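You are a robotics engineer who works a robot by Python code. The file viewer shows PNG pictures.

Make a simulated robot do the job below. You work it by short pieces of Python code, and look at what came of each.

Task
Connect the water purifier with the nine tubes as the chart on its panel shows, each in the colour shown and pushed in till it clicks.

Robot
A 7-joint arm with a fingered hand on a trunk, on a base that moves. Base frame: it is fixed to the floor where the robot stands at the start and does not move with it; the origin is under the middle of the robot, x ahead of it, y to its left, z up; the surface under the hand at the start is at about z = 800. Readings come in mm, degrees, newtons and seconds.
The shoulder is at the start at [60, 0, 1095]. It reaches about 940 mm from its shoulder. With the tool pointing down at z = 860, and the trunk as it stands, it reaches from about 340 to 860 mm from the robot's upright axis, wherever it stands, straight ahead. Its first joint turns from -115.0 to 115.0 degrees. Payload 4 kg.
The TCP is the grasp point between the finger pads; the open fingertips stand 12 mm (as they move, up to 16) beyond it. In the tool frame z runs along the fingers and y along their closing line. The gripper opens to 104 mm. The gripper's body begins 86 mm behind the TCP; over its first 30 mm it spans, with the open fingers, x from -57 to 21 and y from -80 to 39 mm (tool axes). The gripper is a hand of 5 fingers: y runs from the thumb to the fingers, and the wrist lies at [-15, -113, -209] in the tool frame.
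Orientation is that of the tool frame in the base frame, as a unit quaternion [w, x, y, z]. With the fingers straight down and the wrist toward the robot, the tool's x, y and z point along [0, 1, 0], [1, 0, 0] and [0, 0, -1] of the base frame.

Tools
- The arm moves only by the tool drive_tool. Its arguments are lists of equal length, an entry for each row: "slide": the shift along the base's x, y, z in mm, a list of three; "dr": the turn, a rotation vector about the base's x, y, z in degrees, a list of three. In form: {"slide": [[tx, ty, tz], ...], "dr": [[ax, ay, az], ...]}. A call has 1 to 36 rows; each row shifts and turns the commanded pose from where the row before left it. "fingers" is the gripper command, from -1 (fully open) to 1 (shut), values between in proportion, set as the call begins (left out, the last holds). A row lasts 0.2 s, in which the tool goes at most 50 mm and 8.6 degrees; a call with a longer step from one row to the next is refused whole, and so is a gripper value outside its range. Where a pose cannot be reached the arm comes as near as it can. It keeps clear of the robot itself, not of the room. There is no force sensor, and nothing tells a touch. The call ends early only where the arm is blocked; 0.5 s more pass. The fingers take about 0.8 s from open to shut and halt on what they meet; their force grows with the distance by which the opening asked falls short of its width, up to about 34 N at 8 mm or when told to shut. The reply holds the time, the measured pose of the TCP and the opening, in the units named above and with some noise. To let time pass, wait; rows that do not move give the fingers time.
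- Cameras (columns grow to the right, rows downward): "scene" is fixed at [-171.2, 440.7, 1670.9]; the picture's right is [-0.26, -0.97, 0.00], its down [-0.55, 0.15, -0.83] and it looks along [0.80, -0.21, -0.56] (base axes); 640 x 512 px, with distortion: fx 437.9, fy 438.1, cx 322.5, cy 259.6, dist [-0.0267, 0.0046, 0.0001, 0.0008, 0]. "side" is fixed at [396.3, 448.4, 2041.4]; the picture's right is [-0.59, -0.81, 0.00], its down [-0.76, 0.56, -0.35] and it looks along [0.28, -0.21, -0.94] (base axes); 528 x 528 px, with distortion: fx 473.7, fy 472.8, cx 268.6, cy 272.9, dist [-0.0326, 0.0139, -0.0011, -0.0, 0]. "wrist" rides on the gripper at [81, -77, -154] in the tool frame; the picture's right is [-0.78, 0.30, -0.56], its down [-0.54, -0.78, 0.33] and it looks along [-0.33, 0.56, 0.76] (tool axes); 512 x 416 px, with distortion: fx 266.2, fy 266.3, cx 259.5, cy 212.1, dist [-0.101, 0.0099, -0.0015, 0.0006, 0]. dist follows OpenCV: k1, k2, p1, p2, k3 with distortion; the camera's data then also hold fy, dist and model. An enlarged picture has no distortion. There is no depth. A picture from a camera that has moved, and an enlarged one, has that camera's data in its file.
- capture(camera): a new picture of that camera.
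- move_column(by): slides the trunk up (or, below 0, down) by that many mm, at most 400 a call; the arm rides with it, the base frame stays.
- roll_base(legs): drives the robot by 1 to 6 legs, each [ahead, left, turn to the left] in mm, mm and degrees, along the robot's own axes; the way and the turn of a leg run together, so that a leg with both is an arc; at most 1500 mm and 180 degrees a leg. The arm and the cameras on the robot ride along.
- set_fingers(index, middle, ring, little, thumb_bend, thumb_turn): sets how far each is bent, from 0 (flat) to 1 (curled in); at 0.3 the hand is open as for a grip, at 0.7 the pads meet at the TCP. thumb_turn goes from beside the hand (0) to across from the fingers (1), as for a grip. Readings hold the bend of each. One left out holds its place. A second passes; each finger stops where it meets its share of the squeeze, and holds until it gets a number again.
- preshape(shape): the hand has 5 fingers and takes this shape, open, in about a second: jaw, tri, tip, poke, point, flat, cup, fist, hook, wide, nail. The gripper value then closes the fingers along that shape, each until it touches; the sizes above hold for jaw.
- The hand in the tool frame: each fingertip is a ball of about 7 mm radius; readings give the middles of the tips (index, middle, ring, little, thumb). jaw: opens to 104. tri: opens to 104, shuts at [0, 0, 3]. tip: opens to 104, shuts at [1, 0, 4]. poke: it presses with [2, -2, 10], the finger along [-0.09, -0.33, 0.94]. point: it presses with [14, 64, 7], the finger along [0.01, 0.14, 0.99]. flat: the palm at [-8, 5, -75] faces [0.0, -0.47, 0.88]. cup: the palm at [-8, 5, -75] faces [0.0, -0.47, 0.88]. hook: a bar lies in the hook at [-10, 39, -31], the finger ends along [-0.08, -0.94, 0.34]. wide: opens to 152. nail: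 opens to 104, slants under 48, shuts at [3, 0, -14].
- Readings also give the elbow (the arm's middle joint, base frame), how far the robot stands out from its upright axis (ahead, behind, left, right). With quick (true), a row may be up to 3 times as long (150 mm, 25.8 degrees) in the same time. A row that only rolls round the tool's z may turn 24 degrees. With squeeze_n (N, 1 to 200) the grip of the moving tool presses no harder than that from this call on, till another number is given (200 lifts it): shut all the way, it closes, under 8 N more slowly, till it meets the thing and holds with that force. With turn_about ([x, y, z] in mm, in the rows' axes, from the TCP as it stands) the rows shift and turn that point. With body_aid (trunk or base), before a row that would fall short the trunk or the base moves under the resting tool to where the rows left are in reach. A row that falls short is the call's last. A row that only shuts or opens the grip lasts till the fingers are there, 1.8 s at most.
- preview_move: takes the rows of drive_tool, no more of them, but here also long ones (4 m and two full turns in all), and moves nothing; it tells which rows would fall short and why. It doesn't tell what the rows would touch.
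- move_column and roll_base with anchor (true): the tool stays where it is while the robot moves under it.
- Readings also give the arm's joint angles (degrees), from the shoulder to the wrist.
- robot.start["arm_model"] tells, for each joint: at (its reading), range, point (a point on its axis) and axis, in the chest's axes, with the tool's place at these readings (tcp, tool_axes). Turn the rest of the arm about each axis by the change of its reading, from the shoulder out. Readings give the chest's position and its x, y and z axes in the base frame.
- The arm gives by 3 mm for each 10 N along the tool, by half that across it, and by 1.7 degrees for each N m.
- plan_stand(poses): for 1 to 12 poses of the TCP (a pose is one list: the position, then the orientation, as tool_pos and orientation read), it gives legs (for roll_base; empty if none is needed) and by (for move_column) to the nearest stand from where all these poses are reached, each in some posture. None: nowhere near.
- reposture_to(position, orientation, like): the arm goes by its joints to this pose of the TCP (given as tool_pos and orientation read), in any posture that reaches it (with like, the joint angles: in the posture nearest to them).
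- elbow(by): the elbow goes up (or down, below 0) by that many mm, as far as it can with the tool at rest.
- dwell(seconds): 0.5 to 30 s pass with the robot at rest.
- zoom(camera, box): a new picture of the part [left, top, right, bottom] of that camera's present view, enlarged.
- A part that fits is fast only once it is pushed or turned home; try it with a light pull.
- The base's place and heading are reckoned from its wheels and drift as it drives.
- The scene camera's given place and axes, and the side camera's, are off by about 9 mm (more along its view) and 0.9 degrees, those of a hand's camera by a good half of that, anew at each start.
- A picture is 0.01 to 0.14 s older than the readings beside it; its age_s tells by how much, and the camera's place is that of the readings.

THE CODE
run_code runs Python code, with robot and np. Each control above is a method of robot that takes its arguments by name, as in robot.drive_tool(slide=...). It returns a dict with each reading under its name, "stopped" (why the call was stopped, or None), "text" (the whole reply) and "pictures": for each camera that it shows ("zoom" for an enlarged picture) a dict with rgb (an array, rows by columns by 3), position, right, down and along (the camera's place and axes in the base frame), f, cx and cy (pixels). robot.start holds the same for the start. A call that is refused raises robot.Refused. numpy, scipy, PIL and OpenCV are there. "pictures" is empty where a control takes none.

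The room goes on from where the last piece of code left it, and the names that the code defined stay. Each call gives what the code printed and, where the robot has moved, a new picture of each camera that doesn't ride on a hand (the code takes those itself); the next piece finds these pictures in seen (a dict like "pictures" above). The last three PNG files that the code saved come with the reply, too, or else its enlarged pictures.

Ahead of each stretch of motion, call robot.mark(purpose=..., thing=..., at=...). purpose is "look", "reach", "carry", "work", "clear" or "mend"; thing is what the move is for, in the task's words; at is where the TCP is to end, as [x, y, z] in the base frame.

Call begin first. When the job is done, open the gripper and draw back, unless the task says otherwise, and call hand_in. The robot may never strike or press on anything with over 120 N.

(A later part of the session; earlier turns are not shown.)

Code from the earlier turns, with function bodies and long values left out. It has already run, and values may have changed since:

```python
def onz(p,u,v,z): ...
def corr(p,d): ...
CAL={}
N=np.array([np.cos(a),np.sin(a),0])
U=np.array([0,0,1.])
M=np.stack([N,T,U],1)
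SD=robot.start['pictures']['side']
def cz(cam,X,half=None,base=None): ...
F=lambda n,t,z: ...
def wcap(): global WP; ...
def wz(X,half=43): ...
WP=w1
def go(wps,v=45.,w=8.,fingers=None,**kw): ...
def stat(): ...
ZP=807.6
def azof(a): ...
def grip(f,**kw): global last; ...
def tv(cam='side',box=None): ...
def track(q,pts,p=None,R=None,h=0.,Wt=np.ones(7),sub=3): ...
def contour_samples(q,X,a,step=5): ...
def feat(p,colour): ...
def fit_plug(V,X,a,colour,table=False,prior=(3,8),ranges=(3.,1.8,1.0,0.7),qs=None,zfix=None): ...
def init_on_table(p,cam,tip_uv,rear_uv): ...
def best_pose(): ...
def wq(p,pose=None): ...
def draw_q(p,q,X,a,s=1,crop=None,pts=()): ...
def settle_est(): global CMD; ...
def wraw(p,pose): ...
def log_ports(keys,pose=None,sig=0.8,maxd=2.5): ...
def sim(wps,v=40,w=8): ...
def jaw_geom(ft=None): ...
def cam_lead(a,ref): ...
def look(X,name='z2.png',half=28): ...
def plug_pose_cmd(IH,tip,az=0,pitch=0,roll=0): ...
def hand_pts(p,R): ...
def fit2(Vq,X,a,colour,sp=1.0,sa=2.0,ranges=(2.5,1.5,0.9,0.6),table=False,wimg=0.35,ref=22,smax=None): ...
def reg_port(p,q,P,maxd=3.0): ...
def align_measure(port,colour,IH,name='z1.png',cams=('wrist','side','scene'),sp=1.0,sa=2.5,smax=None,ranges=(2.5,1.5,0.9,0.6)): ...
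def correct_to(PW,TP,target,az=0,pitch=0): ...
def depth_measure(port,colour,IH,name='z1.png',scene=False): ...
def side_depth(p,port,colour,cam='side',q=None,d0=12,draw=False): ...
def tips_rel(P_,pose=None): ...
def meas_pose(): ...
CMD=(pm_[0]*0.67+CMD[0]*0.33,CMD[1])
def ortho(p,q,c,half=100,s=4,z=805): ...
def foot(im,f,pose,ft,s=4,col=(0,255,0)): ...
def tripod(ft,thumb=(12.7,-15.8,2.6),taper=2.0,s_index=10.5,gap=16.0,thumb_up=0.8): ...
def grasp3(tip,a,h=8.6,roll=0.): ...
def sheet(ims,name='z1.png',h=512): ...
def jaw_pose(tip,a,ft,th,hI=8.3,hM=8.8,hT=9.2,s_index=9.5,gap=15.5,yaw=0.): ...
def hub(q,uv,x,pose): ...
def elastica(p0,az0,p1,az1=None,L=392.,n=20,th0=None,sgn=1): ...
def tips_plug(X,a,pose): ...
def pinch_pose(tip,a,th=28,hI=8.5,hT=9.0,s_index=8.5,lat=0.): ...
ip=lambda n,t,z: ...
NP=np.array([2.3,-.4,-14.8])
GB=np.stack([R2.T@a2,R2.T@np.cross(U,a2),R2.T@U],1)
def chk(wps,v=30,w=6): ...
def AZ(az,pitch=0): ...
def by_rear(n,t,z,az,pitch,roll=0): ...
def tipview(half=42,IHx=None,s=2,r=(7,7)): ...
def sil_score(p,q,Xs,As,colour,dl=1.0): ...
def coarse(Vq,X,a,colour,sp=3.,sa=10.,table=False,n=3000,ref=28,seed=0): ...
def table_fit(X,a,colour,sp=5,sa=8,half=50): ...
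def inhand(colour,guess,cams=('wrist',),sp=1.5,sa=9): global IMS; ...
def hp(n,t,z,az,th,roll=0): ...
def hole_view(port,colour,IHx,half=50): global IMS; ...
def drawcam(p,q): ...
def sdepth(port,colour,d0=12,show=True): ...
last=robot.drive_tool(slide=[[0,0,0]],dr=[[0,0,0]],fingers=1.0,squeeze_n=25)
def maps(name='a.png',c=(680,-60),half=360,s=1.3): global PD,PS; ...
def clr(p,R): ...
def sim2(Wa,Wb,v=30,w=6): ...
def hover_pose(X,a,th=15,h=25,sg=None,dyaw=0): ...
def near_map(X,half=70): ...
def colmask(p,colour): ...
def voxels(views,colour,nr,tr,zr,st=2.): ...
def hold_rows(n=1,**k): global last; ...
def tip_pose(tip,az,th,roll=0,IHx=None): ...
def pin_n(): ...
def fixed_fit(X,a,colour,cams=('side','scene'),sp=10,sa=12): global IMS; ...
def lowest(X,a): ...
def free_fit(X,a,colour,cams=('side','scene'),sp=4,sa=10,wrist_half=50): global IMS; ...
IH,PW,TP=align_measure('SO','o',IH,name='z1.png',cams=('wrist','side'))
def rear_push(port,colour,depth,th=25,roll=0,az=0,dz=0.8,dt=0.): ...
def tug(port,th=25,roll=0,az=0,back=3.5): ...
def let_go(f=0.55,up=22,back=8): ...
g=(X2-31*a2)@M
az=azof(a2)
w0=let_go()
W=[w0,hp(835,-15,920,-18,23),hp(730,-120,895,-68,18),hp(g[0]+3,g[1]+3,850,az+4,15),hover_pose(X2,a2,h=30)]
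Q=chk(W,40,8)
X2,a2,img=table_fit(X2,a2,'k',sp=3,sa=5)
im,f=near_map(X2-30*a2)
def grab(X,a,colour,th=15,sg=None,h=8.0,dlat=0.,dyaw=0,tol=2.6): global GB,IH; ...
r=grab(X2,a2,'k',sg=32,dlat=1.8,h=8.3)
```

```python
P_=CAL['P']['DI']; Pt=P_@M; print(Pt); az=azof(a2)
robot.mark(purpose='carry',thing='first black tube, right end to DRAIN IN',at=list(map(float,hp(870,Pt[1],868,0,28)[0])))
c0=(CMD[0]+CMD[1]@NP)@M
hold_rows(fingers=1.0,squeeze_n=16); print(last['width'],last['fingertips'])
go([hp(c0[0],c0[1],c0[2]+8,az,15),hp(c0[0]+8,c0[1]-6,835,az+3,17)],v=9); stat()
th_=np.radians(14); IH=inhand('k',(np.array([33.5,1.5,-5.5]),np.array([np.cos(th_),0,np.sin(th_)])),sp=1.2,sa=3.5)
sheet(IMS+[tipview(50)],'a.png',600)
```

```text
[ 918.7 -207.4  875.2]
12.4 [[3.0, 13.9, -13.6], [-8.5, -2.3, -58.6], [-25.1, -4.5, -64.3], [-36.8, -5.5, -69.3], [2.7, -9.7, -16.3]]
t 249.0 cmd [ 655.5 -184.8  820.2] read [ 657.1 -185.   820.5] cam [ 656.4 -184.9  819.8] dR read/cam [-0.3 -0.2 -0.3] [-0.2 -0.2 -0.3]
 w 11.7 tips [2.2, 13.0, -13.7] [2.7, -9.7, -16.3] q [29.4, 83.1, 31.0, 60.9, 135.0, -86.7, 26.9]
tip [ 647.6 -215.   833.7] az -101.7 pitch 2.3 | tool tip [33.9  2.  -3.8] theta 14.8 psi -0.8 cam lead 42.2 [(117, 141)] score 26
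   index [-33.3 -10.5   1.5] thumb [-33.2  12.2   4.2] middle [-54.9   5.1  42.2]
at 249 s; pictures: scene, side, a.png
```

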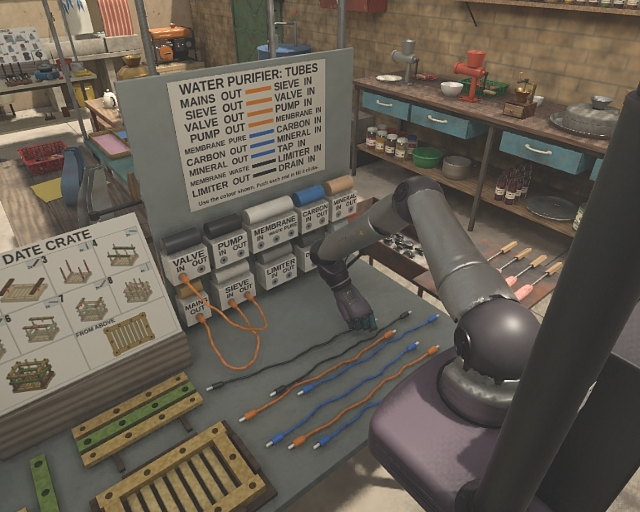

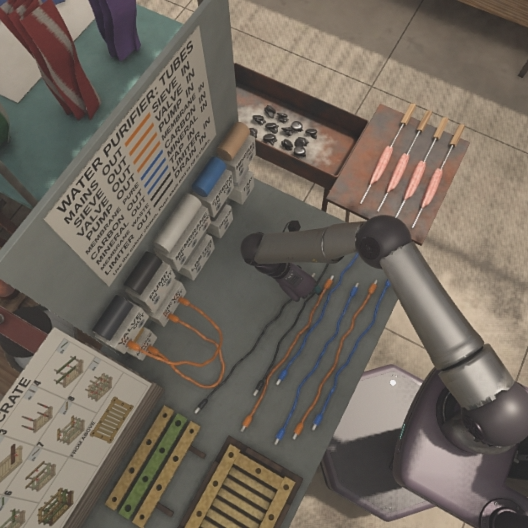

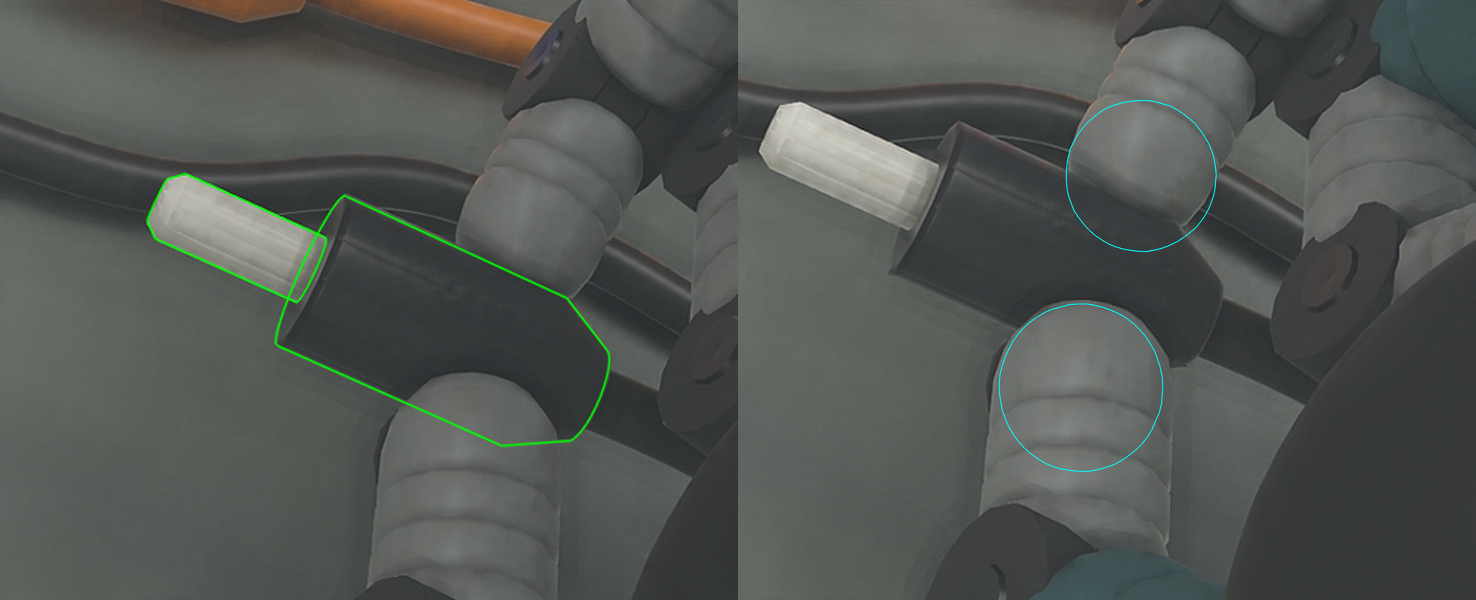

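```python
W=[hp(700,-232,846,-92,20),hp(758,-262,853,-68,24),hp(815,-252,860,-38,27),hp(850,-224,865,-12,27),hp(866,Pt[1],867.5,0,27)]
chk(W,20,6); go(W,v=20,w=6,fingers=1.0,squeeze_n=25); stat()
IH=inhand('k',IH,cams=('wrist','side'),sa=7)
sheet(IMS+[cz('scene',F(760,-20,830),100)['rgb']],'a.png',560)
```

```text
clearance {'cam': 30, 'wrist': 50, 'flange': 77, 'thumb': 57} end q [ 20.  75.  17.  70.  81. -42. -17.] min|J6| 42.0 margin [ 83.  69. 116.  44.  30.  24. 147.] maxstep 4.0
t 253.4 cmd [ 870.7 -207.8  853.3] read [ 871.5 -208.3  852.5] cam [ 873.2 -207.7  854.3] dR read/cam [ 0.3 -0.1 -0.4] [ 0.2  0.1 -0.4]
 w 10.6 tips [2.2, 13.0, -13.7] [4.0, -10.8, -16.1] q [19.7, 74.9, 16.8, 69.8, 82.4, -41.9, -17.6]
tip [ 900.9 -213.5  873.6] az -6.5 pitch 13.2 | tool tip [35.1  5.4 -4.8] theta 13.7 psi 6.0 cam lead 33.7 [(118, 142), (40, 54)] score 53
   index [-33.1 -11.2   0.8] thumb [-34.5  12.6   3.6] middle [-55.6   1.7  41.9]
at 253 s; pictures: scene, side, a.png
```

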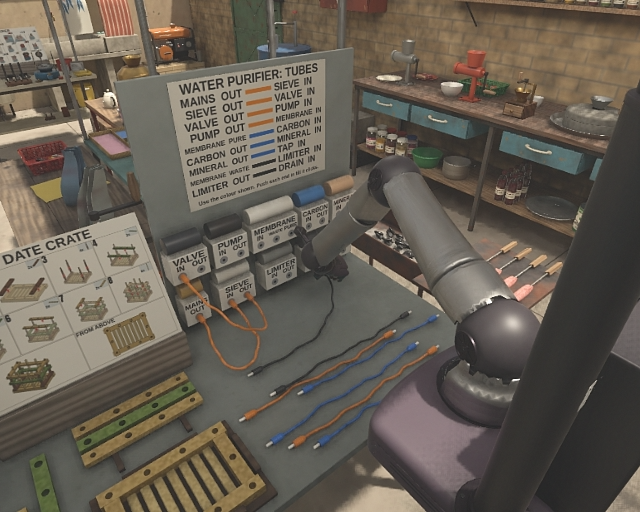

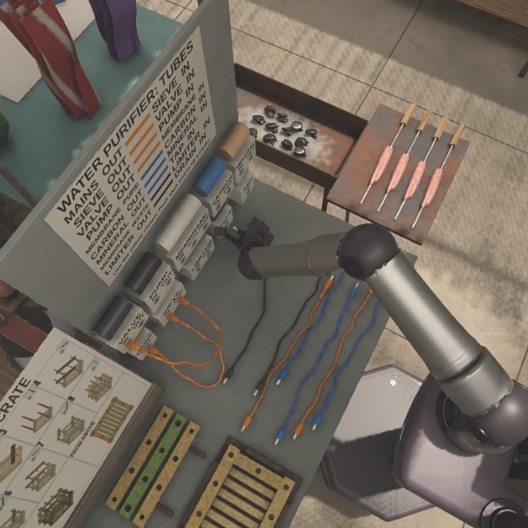

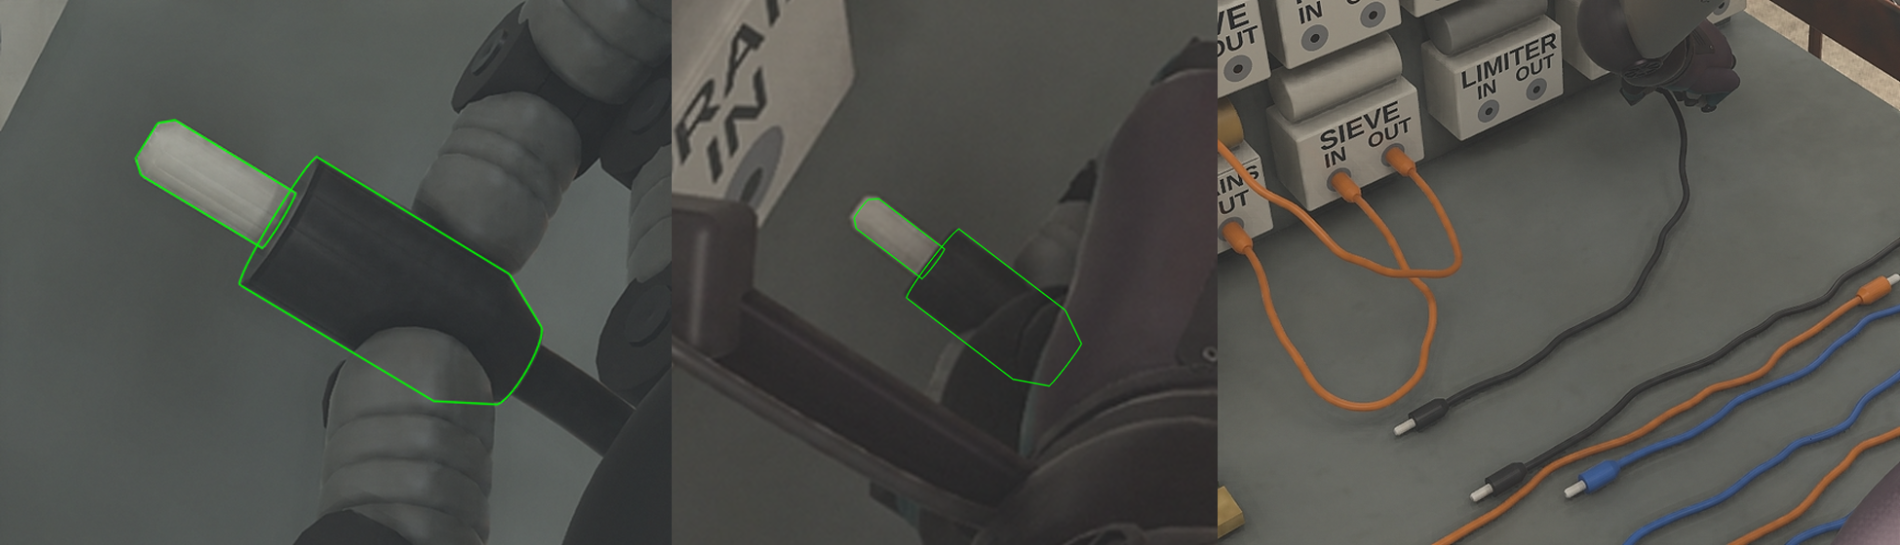

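```python
def entry_rot(port,depth=8.,cmin=4.5,roll=0,thmin=None):
    """hand az / tilt that keep the plug square and the camera clear"""
    P_=CAL['P'][port]; th0=np.degrees(np.arctan2(IH[1][2],IH[1][0])); th=max(th0+1.5,thmin or -90)
    while True:
        az=0.
        for _ in range(3): w=tip_pose(P_+N*depth,az,th,roll); az-=azof(w[1]@IH[1])
        w=tip_pose(P_+N*depth,az,th,roll)
        if min(clr(*w).values())>=cmin or th>36: break
        th+=.5
    pit=np.degrees(np.arcsin((w[1]@IH[1])[2])); print('entry az %.1f tilt %.1f plug pitch %.1f'%(az,th,pit),{k:round(v) for k,v in clr(*w).items()}); return az,th,pit
eaz,eth,pit=entry_rot('DI')
robot.mark(purpose='work',thing='push black tube into DRAIN IN',at=list(map(float,hp(891,Pt[1],875,0,25)[0])))
ae=AZ(0,pit)
go([tip_pose(P_+N*2-ae*8-N*1.0,eaz,eth)],v=7,w=3); stat()
IH=inhand('k',IH,sp=.8,sa=3)
IH,PW,TP=align_measure('DI','k',IH,name='a.png',cams=('wrist','side'))
```

```text
entry az 6.1 tilt 24.2 plug pitch 10.4 {'cam': 5, 'wrist': 91, 'flange': 57, 'thumb': 34}
t 254.7 cmd [ 881.4 -205.2  855. ] read [ 882.7 -204.8  854.3] cam [ 884.6 -205.9  855.2] dR read/cam [ 0.3 -0.3 -0.1] [ 0.1 -0.3 -0.1]
 w 10.6 tips [3.4, 11.6, -14.6] [4.0, -10.8, -16.1] q [20.7, 75.0, 17.6, 68.1, 82.9, -38.6, -26.3]
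tip [ 913.4 -208.1  872.3] az -0.6 pitch 9.5 | tool tip [34.5  6.  -3.5] theta 14.9 psi 6.5 cam lead 29.3 [(116, 142)] score 28
   index [-32.1  -9.3   2.7] thumb [-34.4  12.9   4.3] middle [-56.3   1.9  42.2]
wrist port (array([ 0.9, -0.1,  0.2]), np.float64(0.27)) | side port (array([-0.1,  0.1, -0.1]), np.float64(0.34)) | 
 tip-port (n,t,z) [-4.5 -0.7 -2.5] az -0.2 pitch 10.0 predicted [-5.4 -0.8 -2.9] [(119, 142), (39, 53)]
at 255 s; pictures: scene, side, a.png
```

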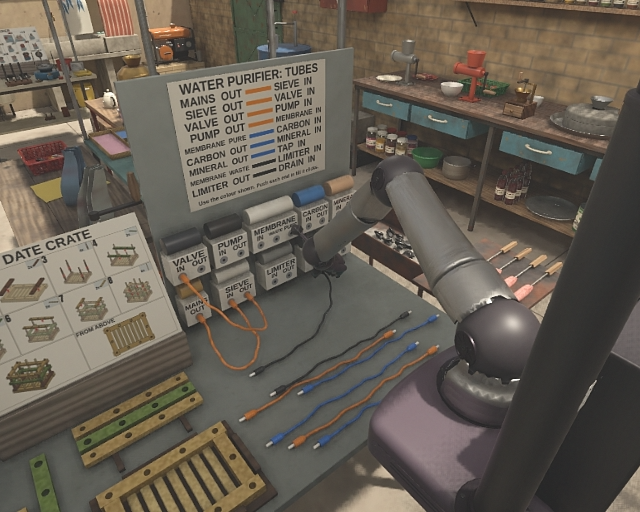

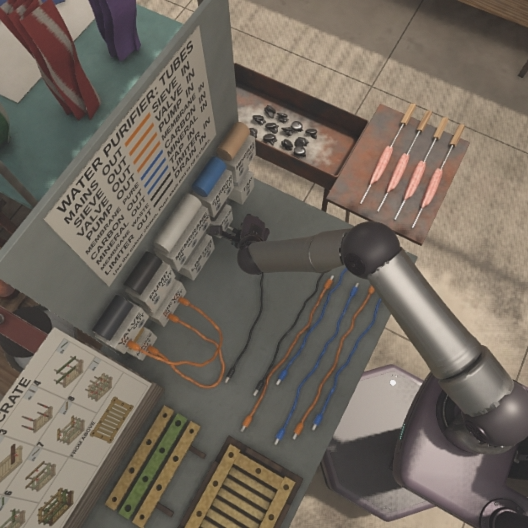

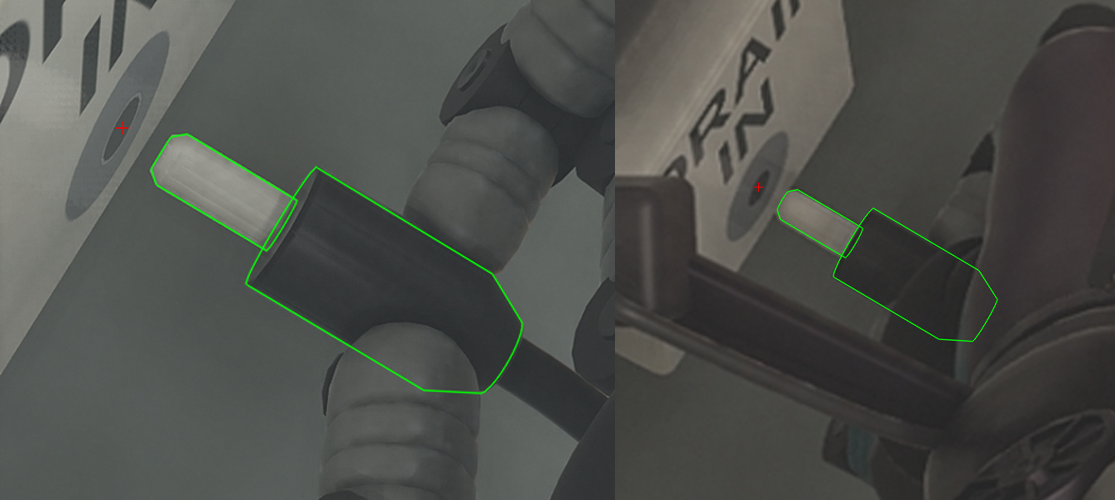

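```python
def enter(port,colour,PW,TP,depth=7.5,level=0.6):
    P_=CAL['P'][port]; e=(PW[0]-P_)@M; sl=np.tan(np.arcsin(PW[1][2])); base=TP[0]; R=CMD[1]; s=(PW[0]-(TP[0]+TP[1]@NP))@PW[1]
    def at(d,z): return (base+F(d-e[0],-e[1],z-e[2]),R)
    zr=level*(s-3)*sl
    W=[at(min(-1.5,e[0]+2.5),-2.5*sl),at(3.8,2.2*sl+.2),at(depth+.8,2.2*sl+zr+.5)]
    go(W,v=3.5,w=2); stat()
    return hole_view(port,colour,IH)
IHb,PW,TP=enter('DI','k',PW,TP); sheet(IMS,'a.png',560)
```

```text
t 256.3 cmd [ 895.7 -204.6  861.6] read [ 892.8 -207.8  860.8] cam [ 894.5 -206.6  859.4] dR read/cam [ 0.3  0.1 -0.3] [ 0.2  0.1 -0.6]
 w 10.2 tips [3.3, 13.1, -14.0] [2.6, -10.1, -16.3] q [20.6, 75.9, 18.7, 64.9, 85.8, -39.7, -30.5]
 tip-port [ 4.4 -0.5  1.5] az 1.3 pitch 3.8 hand says [ 6.3 -2.9  2.6] [(63, 90), (18, 35)] | theta 20.3 index [-31.3 -12.   -0.2] thumb [-34.5  11.    1.5] cam clr 7
at 256 s; pictures: scene, side, a.png
```

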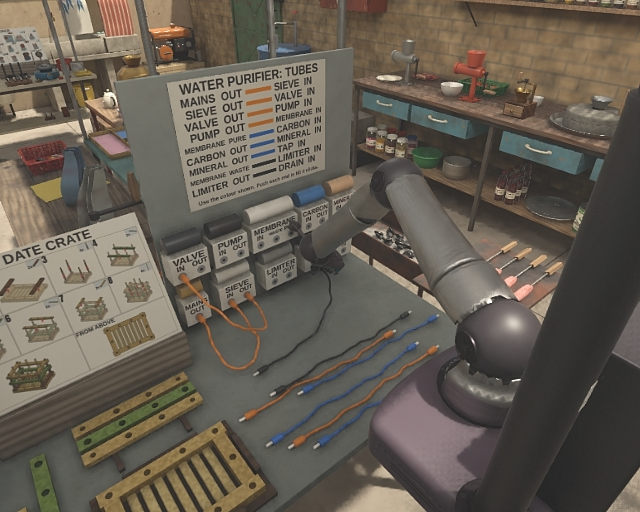

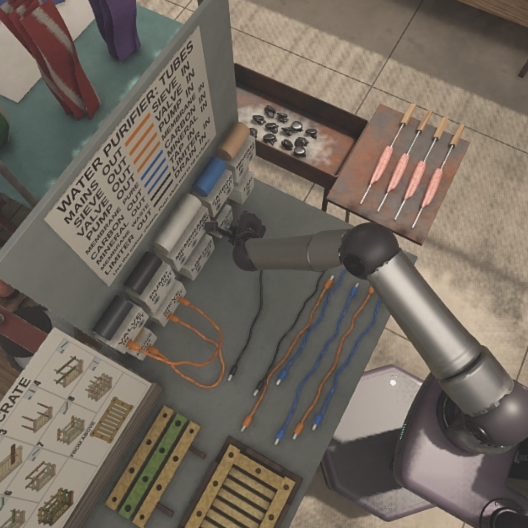

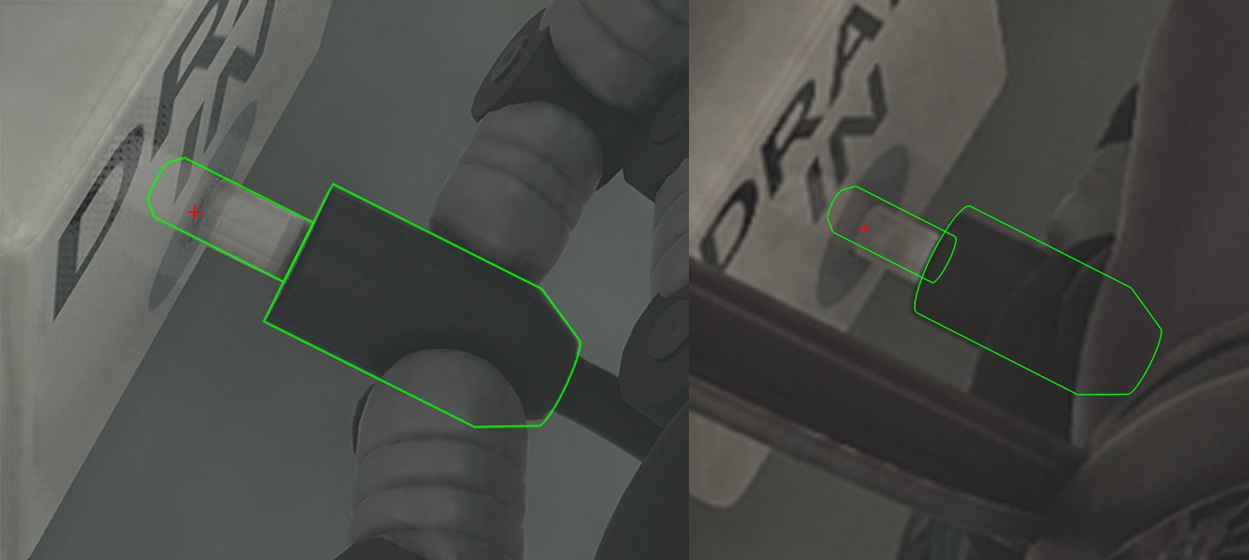

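```python
go([(CMD[0]+F(3,-1.2,-.3),CMD[1])],v=3); stat()
IHb,PW,TP=hole_view('DI','k',IHb); sheet(IMS,'a.png',560)
```

```text
t 257.1 cmd [ 898.7 -205.8  861.3] read [ 897.2 -207.4  859.9] cam [ 897.  -205.1  859.7] dR read/cam [ 0.1  0.1 -0.3] [ 0.1  0.1 -0.4]
 w 10.2 tips [3.3, 13.1, -14.0] [2.6, -10.1, -16.3] q [20.6, 76.1, 18.9, 64.2, 86.1, -39.8, -31.2]
 tip-port [ 7.4 -0.8 -2.7] az 1.3 pitch 1.7 hand says [7.8 0.5 1.1] [(59, 90), (18, 35)] | theta 22.4 index [-30.7 -10.7   2.4] thumb [-34.   12.3   4. ] cam clr 4
at 257 s; pictures: scene, side, a.png
```

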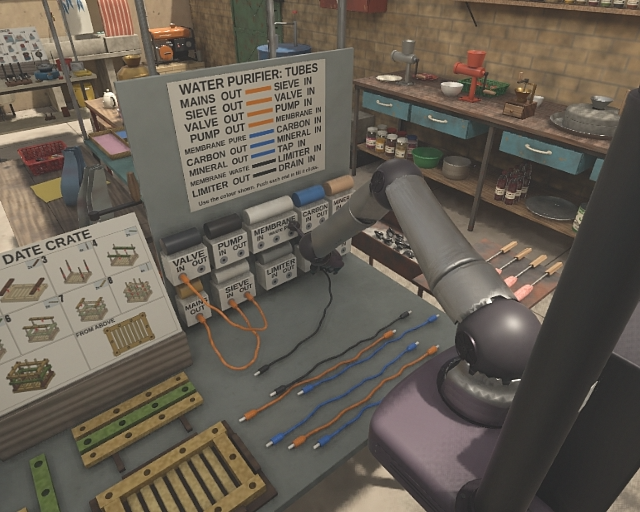

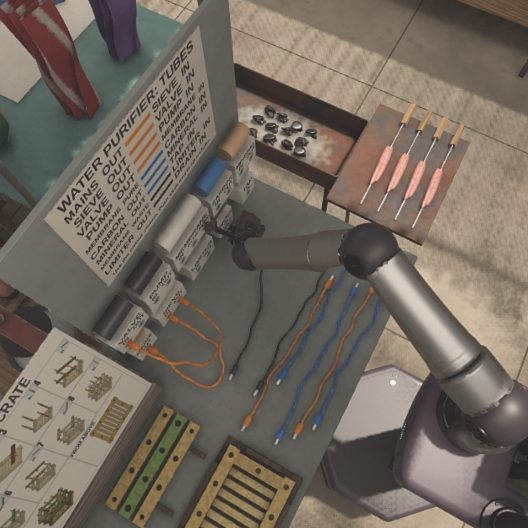

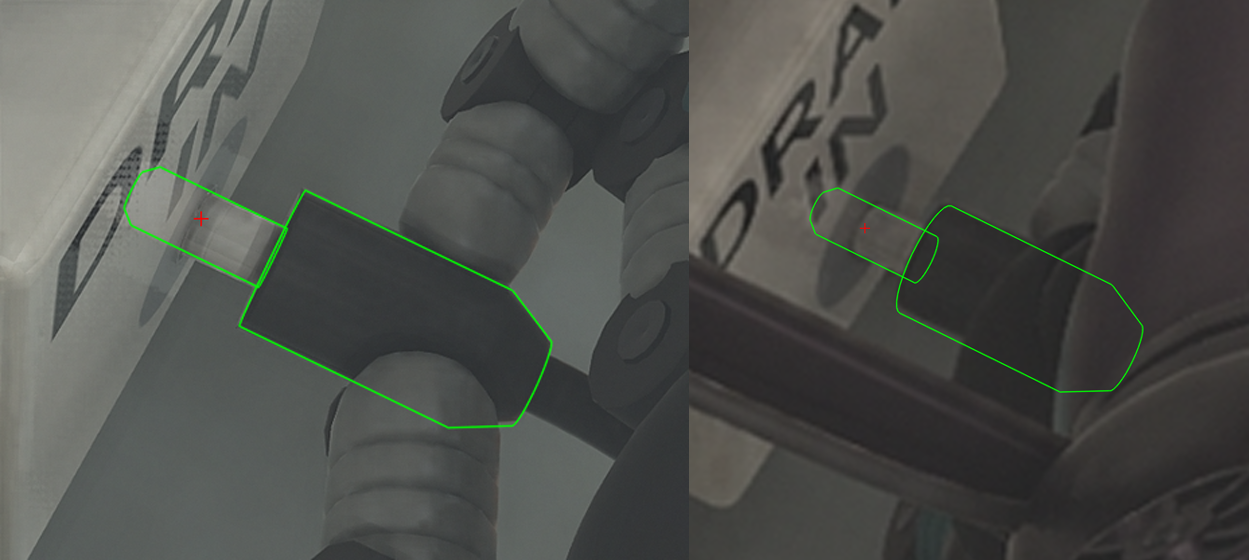

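```python
c0=pin_n(); cc=(CMD[0]+CMD[1]@NP)@M; print(c0,cc,clr(*hp(c0[0]+8,c0[1],c0[2],eaz,27.2)))
go([hp(c0[0]+7.5+4.5,cc[1]-.3,cc[2]-.3,eaz,27.2)],v=3.3,w=2); stat(); print(pin_n())
d,i1=sdepth('DI','k',13)
sheet([wz(P_-20*N,55)['rgb'],i1],'a.png',560)
```

```text
[ 893.1 -206.3  874.2] [ 894.7 -205.8  875.8] {'cam': np.float64(5.3470064857972375), 'wrist': np.float64(91.14446346274667), 'flange': np.float64(52.773634211254716), 'thumb': np.float64(27.351256411700774)}
t 258.6 cmd [ 909.9 -206.   861.3] read [ 901.7 -206.8  860.6] cam [ 903.1 -207.6  860.9] dR read/cam [ 0.3  0.  -0.5] [ 0.3  0.2 -0.6]
 w 11.2 tips [3.3, 13.1, -14.0] [0.3, -11.0, -16.9] q [20.3, 76.7, 17.9, 63.9, 83.1, -38.0, -26.3]
[ 897.7 -207.3  875. ]
  side depth (array([13.,  0.,  0.]), -0.0, [(12, 35)])
at 259 s; pictures: scene, side, a.png
```

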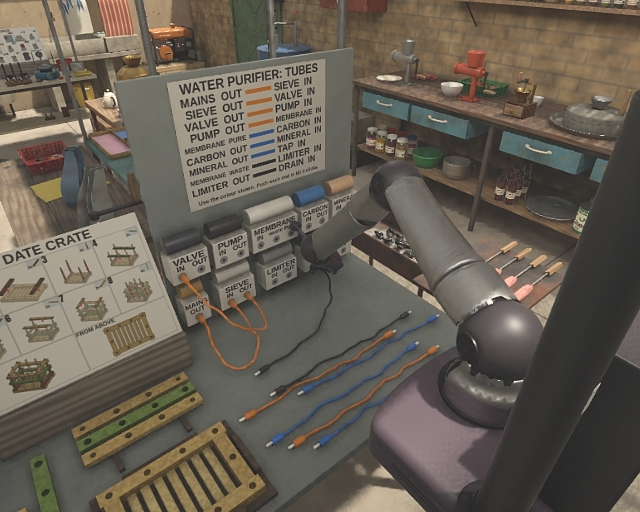

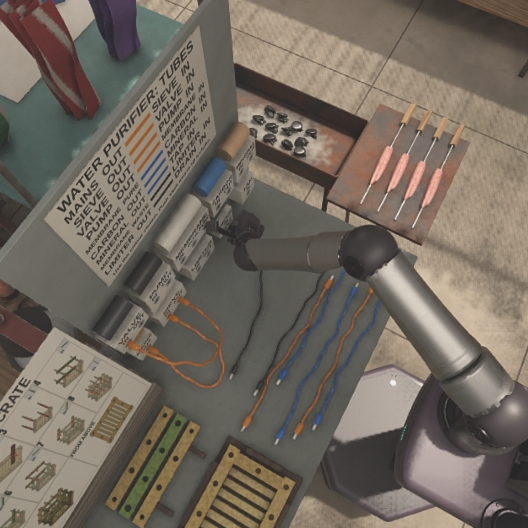

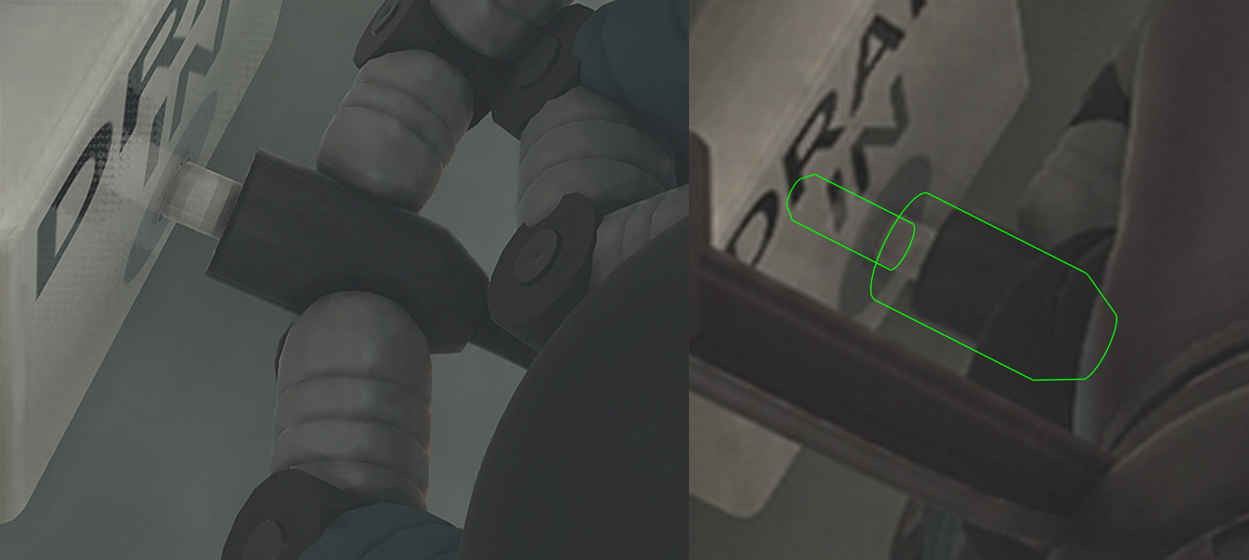

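```python
def unload_open(f=0.6,dn=-.5):
    c=pin_n(); R=CMD[1]; go([(F(c[0]+dn,c[1],c[2])-R@NP,R)],v=9); hold_rows(fingers=f)
unload_open()
d,ims=rear_push('DI','k',8.0,dt=-.2,az=2)
sheet(ims,'a.png',560)
```

```text
t 263.4 cmd [ 883.6 -207.8  862. ] read [ 883.1 -208.4  860.5] cam [ 883.9 -208.4  860.7] dR read/cam [ 0.  -0.1 -0.1] [ 0.  -0.  -0.2]
 w 1.3 tips [4.8, 5.4, -13.9] [1.5, -9.9, -15.4] q [20.2, 75.0, 18.1, 67.0, 85.6, -41.9, -25.5]
t 264.7 cmd [ 895.7 -207.8  861.1] read [ 889.6 -209.7  860.4] cam [ 890.4 -208.7  859.1] dR read/cam [-0.1  0.1 -0.1] [ 0.1  0.1 -0.3]
 w 0.0 tips [4.8, 5.4, -13.9] [1.5, -9.9, -15.4] q [20.0, 76.4, 18.6, 64.3, 86.8, -42.3, -27.7]
[ 885.8 -208.9  874.1]
  side depth (array([16.6,  0.5,  0. ]), 0.0, [(29, 35)])
at 265 s; pictures: scene, side, a.png
```

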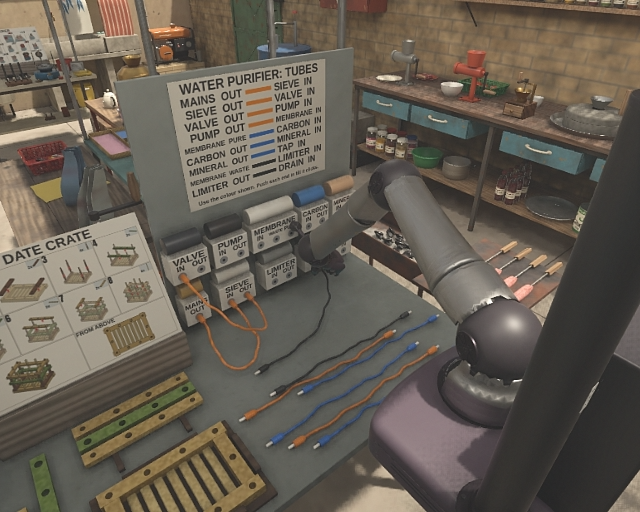

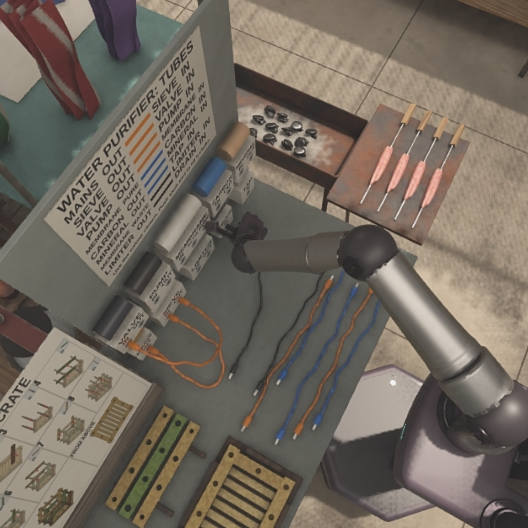

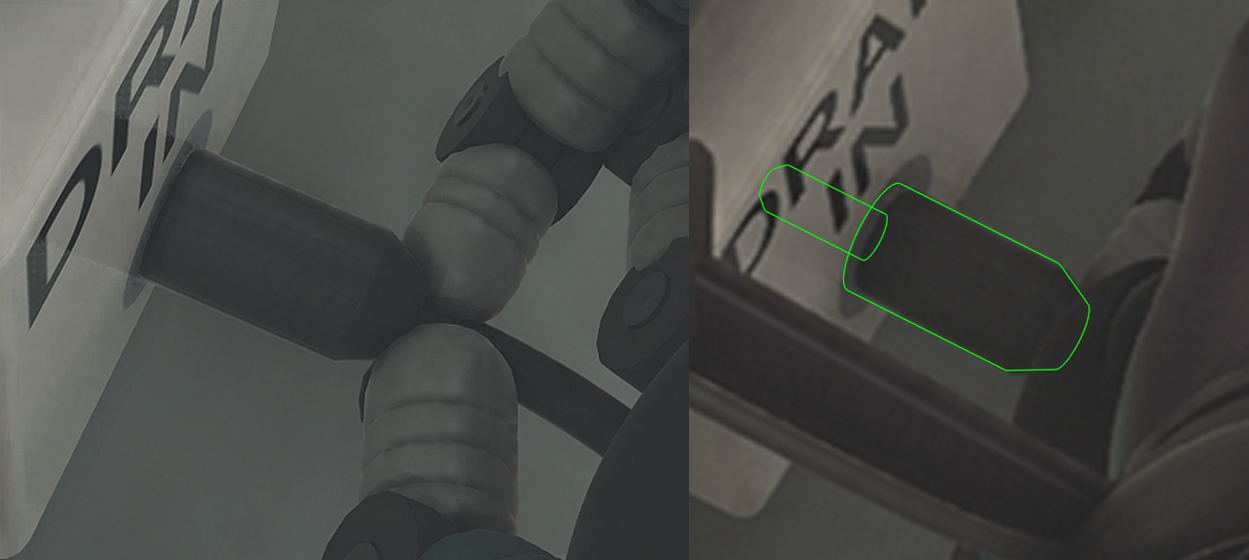

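```python
tug('DI'); iw=wz(P_-14*N,43)['rgb']
q=corr(SD,CAL['side']); t_=onz(q,229,381,ZP); r_=onz(q,236,368,ZP); print(t_@M,azof((t_-r_)/np.linalg.norm(t_-r_)))
X2,a2=fixed_fit(t_,(t_-r_)/np.linalg.norm(t_-r_),'k'); sheet([iw]+IMS,'z1.png',500)
maps()
```

```text
t 266.2 cmd [ 885.5 -207.8  861.1] read [ 888.1 -208.5  860.4] cam [ 890.1 -206.5  860.9] dR read/cam [ 0.1 -0.2  0. ] [ 0.1 -0.2 -0.2]
 w 0.0 tips [4.2, 6.1, -12.7] [1.5, -9.9, -15.4] q [20.2, 75.4, 18.4, 66.0, 85.9, -41.9, -26.2]
pulled [-0.9  1.6  0.9]
[709.9 146.4 807.6] 91.411947601203
plug [712.7 141.  807.6] az 93.8 [(52, 56), (43, 55)] score 59
at 266 s; pictures: scene, side, z1.png, a.png
```

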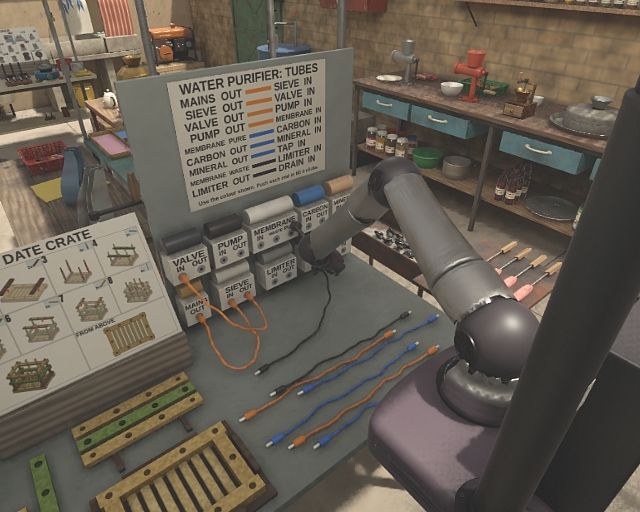

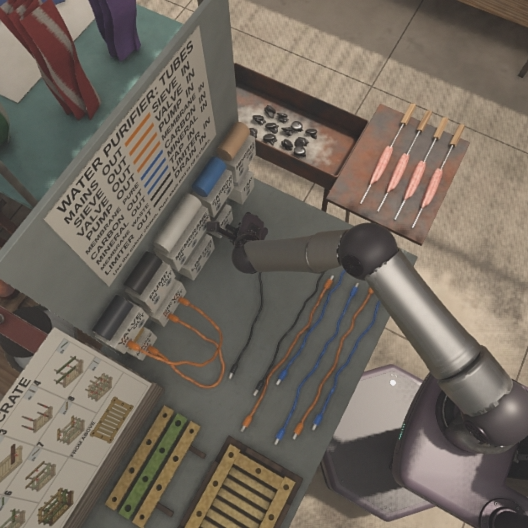

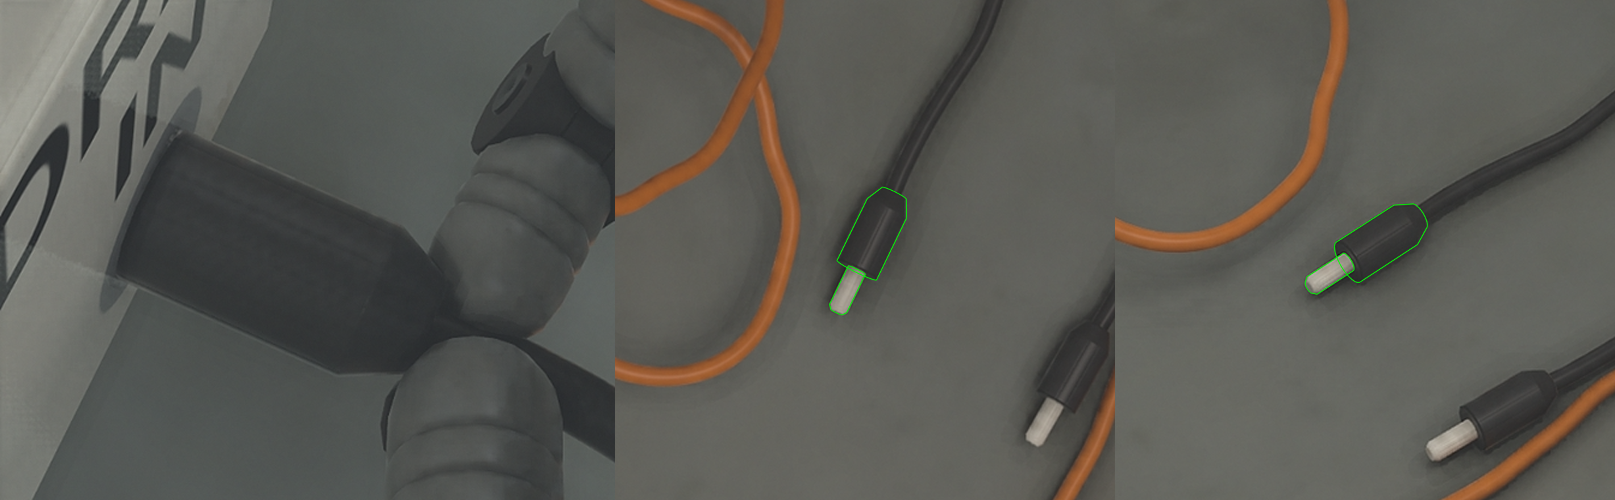

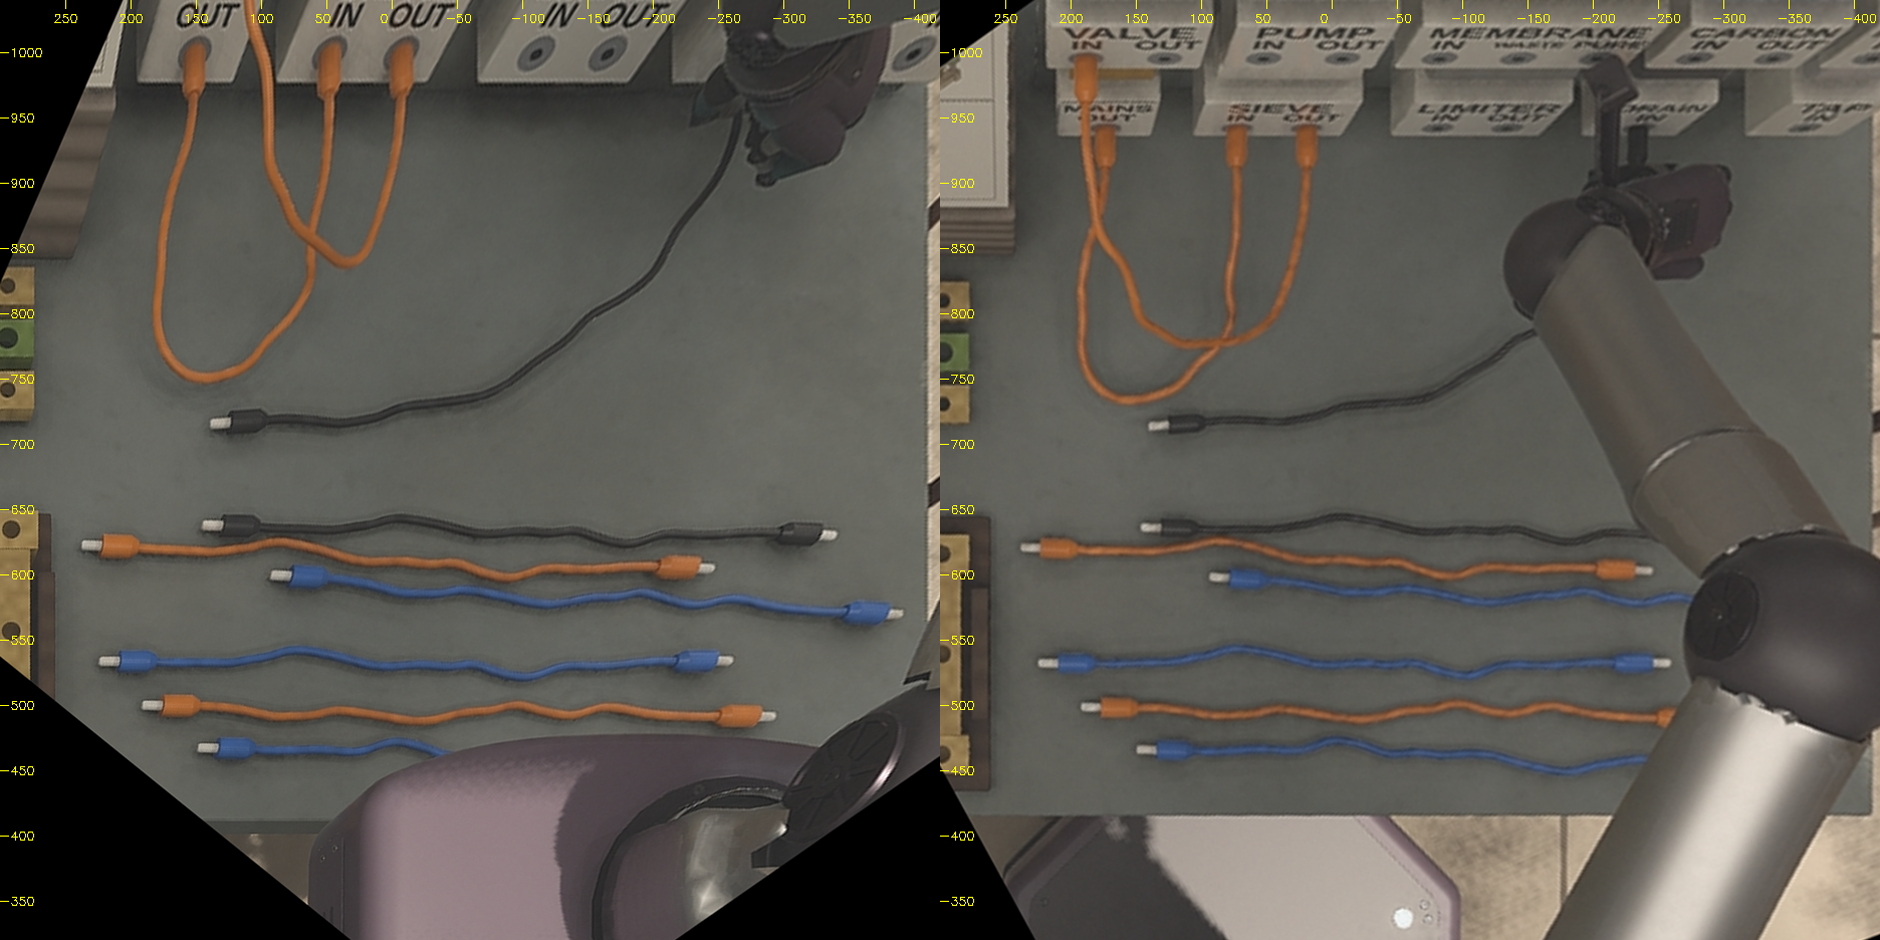

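```python
g=(X2-31*a2)@M; az=azof(a2)
robot.mark(purpose='clear',thing='black tube at DRAIN IN',at=list(map(float,hp(877,-208,897,0,25)[0])))
w0=let_go()
robot.mark(purpose='reach',thing='first black tube, free end',at=list(map(float,hp(*g,az,15)[0])))
W=[w0,hp(810,-180,918,22,22),hp(715,-50,900,58,18),hp(688,70,872,86,15),hp(699,g[1]-2,845,az,15),hover_pose(X2,a2,h=27)]
Q=chk(W,40,8); print(Q[::3].round())
```

```text
clearance {'cam': 15, 'wrist': 99, 'flange': 66, 'thumb': 44} end q [ 19.  73.  28. 104.   5. -26. -22.] min|J6| 26.0 margin [ 80.  76. 118.  36.  77.  72. 145.] maxstep 12.0
[[ 20.  73.  19.  68.  87. -43. -27.]
 [ 25.  60.  17.  93.  62. -30. -17.]
 [ 32.  58.  24. 109.  32. -32.  -9.]
 [ 31.  60.  28. 116.  16. -33. -13.]
 [ 22.  65.  29. 113.   8. -30. -20.]]
at 267 s; pictures: scene, side
```

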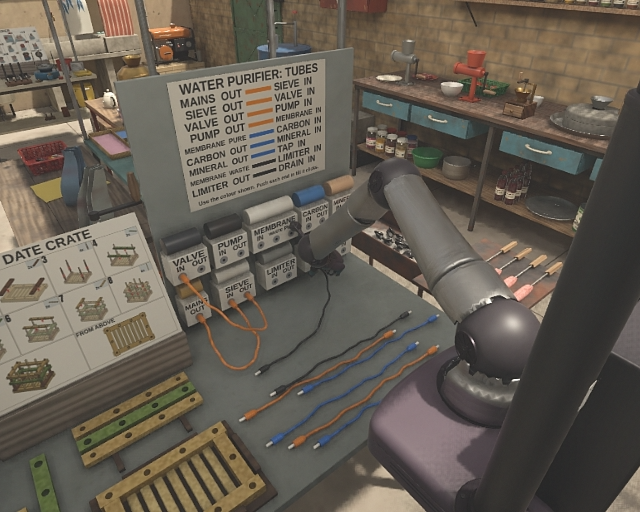

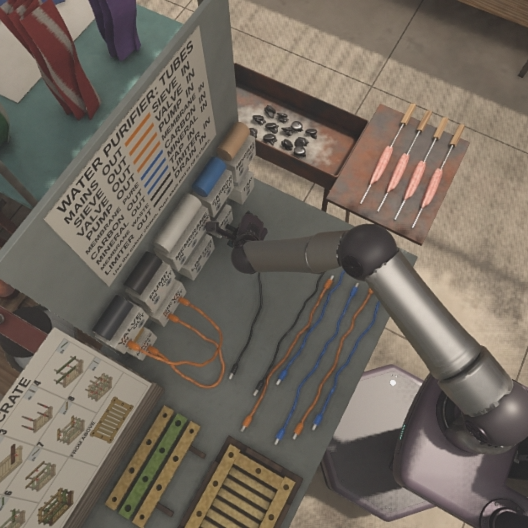

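```python
go(W,v=40,w=8,fingers=0.56); stat()
X2,a2,img=table_fit(X2,a2,'k',sp=2.5,sa=4)
sheet([img,WP['rgb'],cz('scene',X2-30*a2+U*30,40)['rgb']],'a.png',560)
```

```text
t 270.7 cmd [715.  111.7 812.1] read [714.7 113.3 810.5] cam [716.8 112.  812.2] dR read/cam [ 0.1  0.4 -0. ] [ 0.   0.4 -0.1]
 w 23.6 tips [2.8, 19.1, -12.5] [1.6, -18.8, -15.1] q [18.9, 72.1, 27.8, 103.7, 4.6, -25.7, -21.1]
plug [711.4 140.1 807.6] az 94.1 [(112, 138)] score 25 was [712.7 141.  807.6] 93.8
at 271 s; pictures: scene, side, a.png
```

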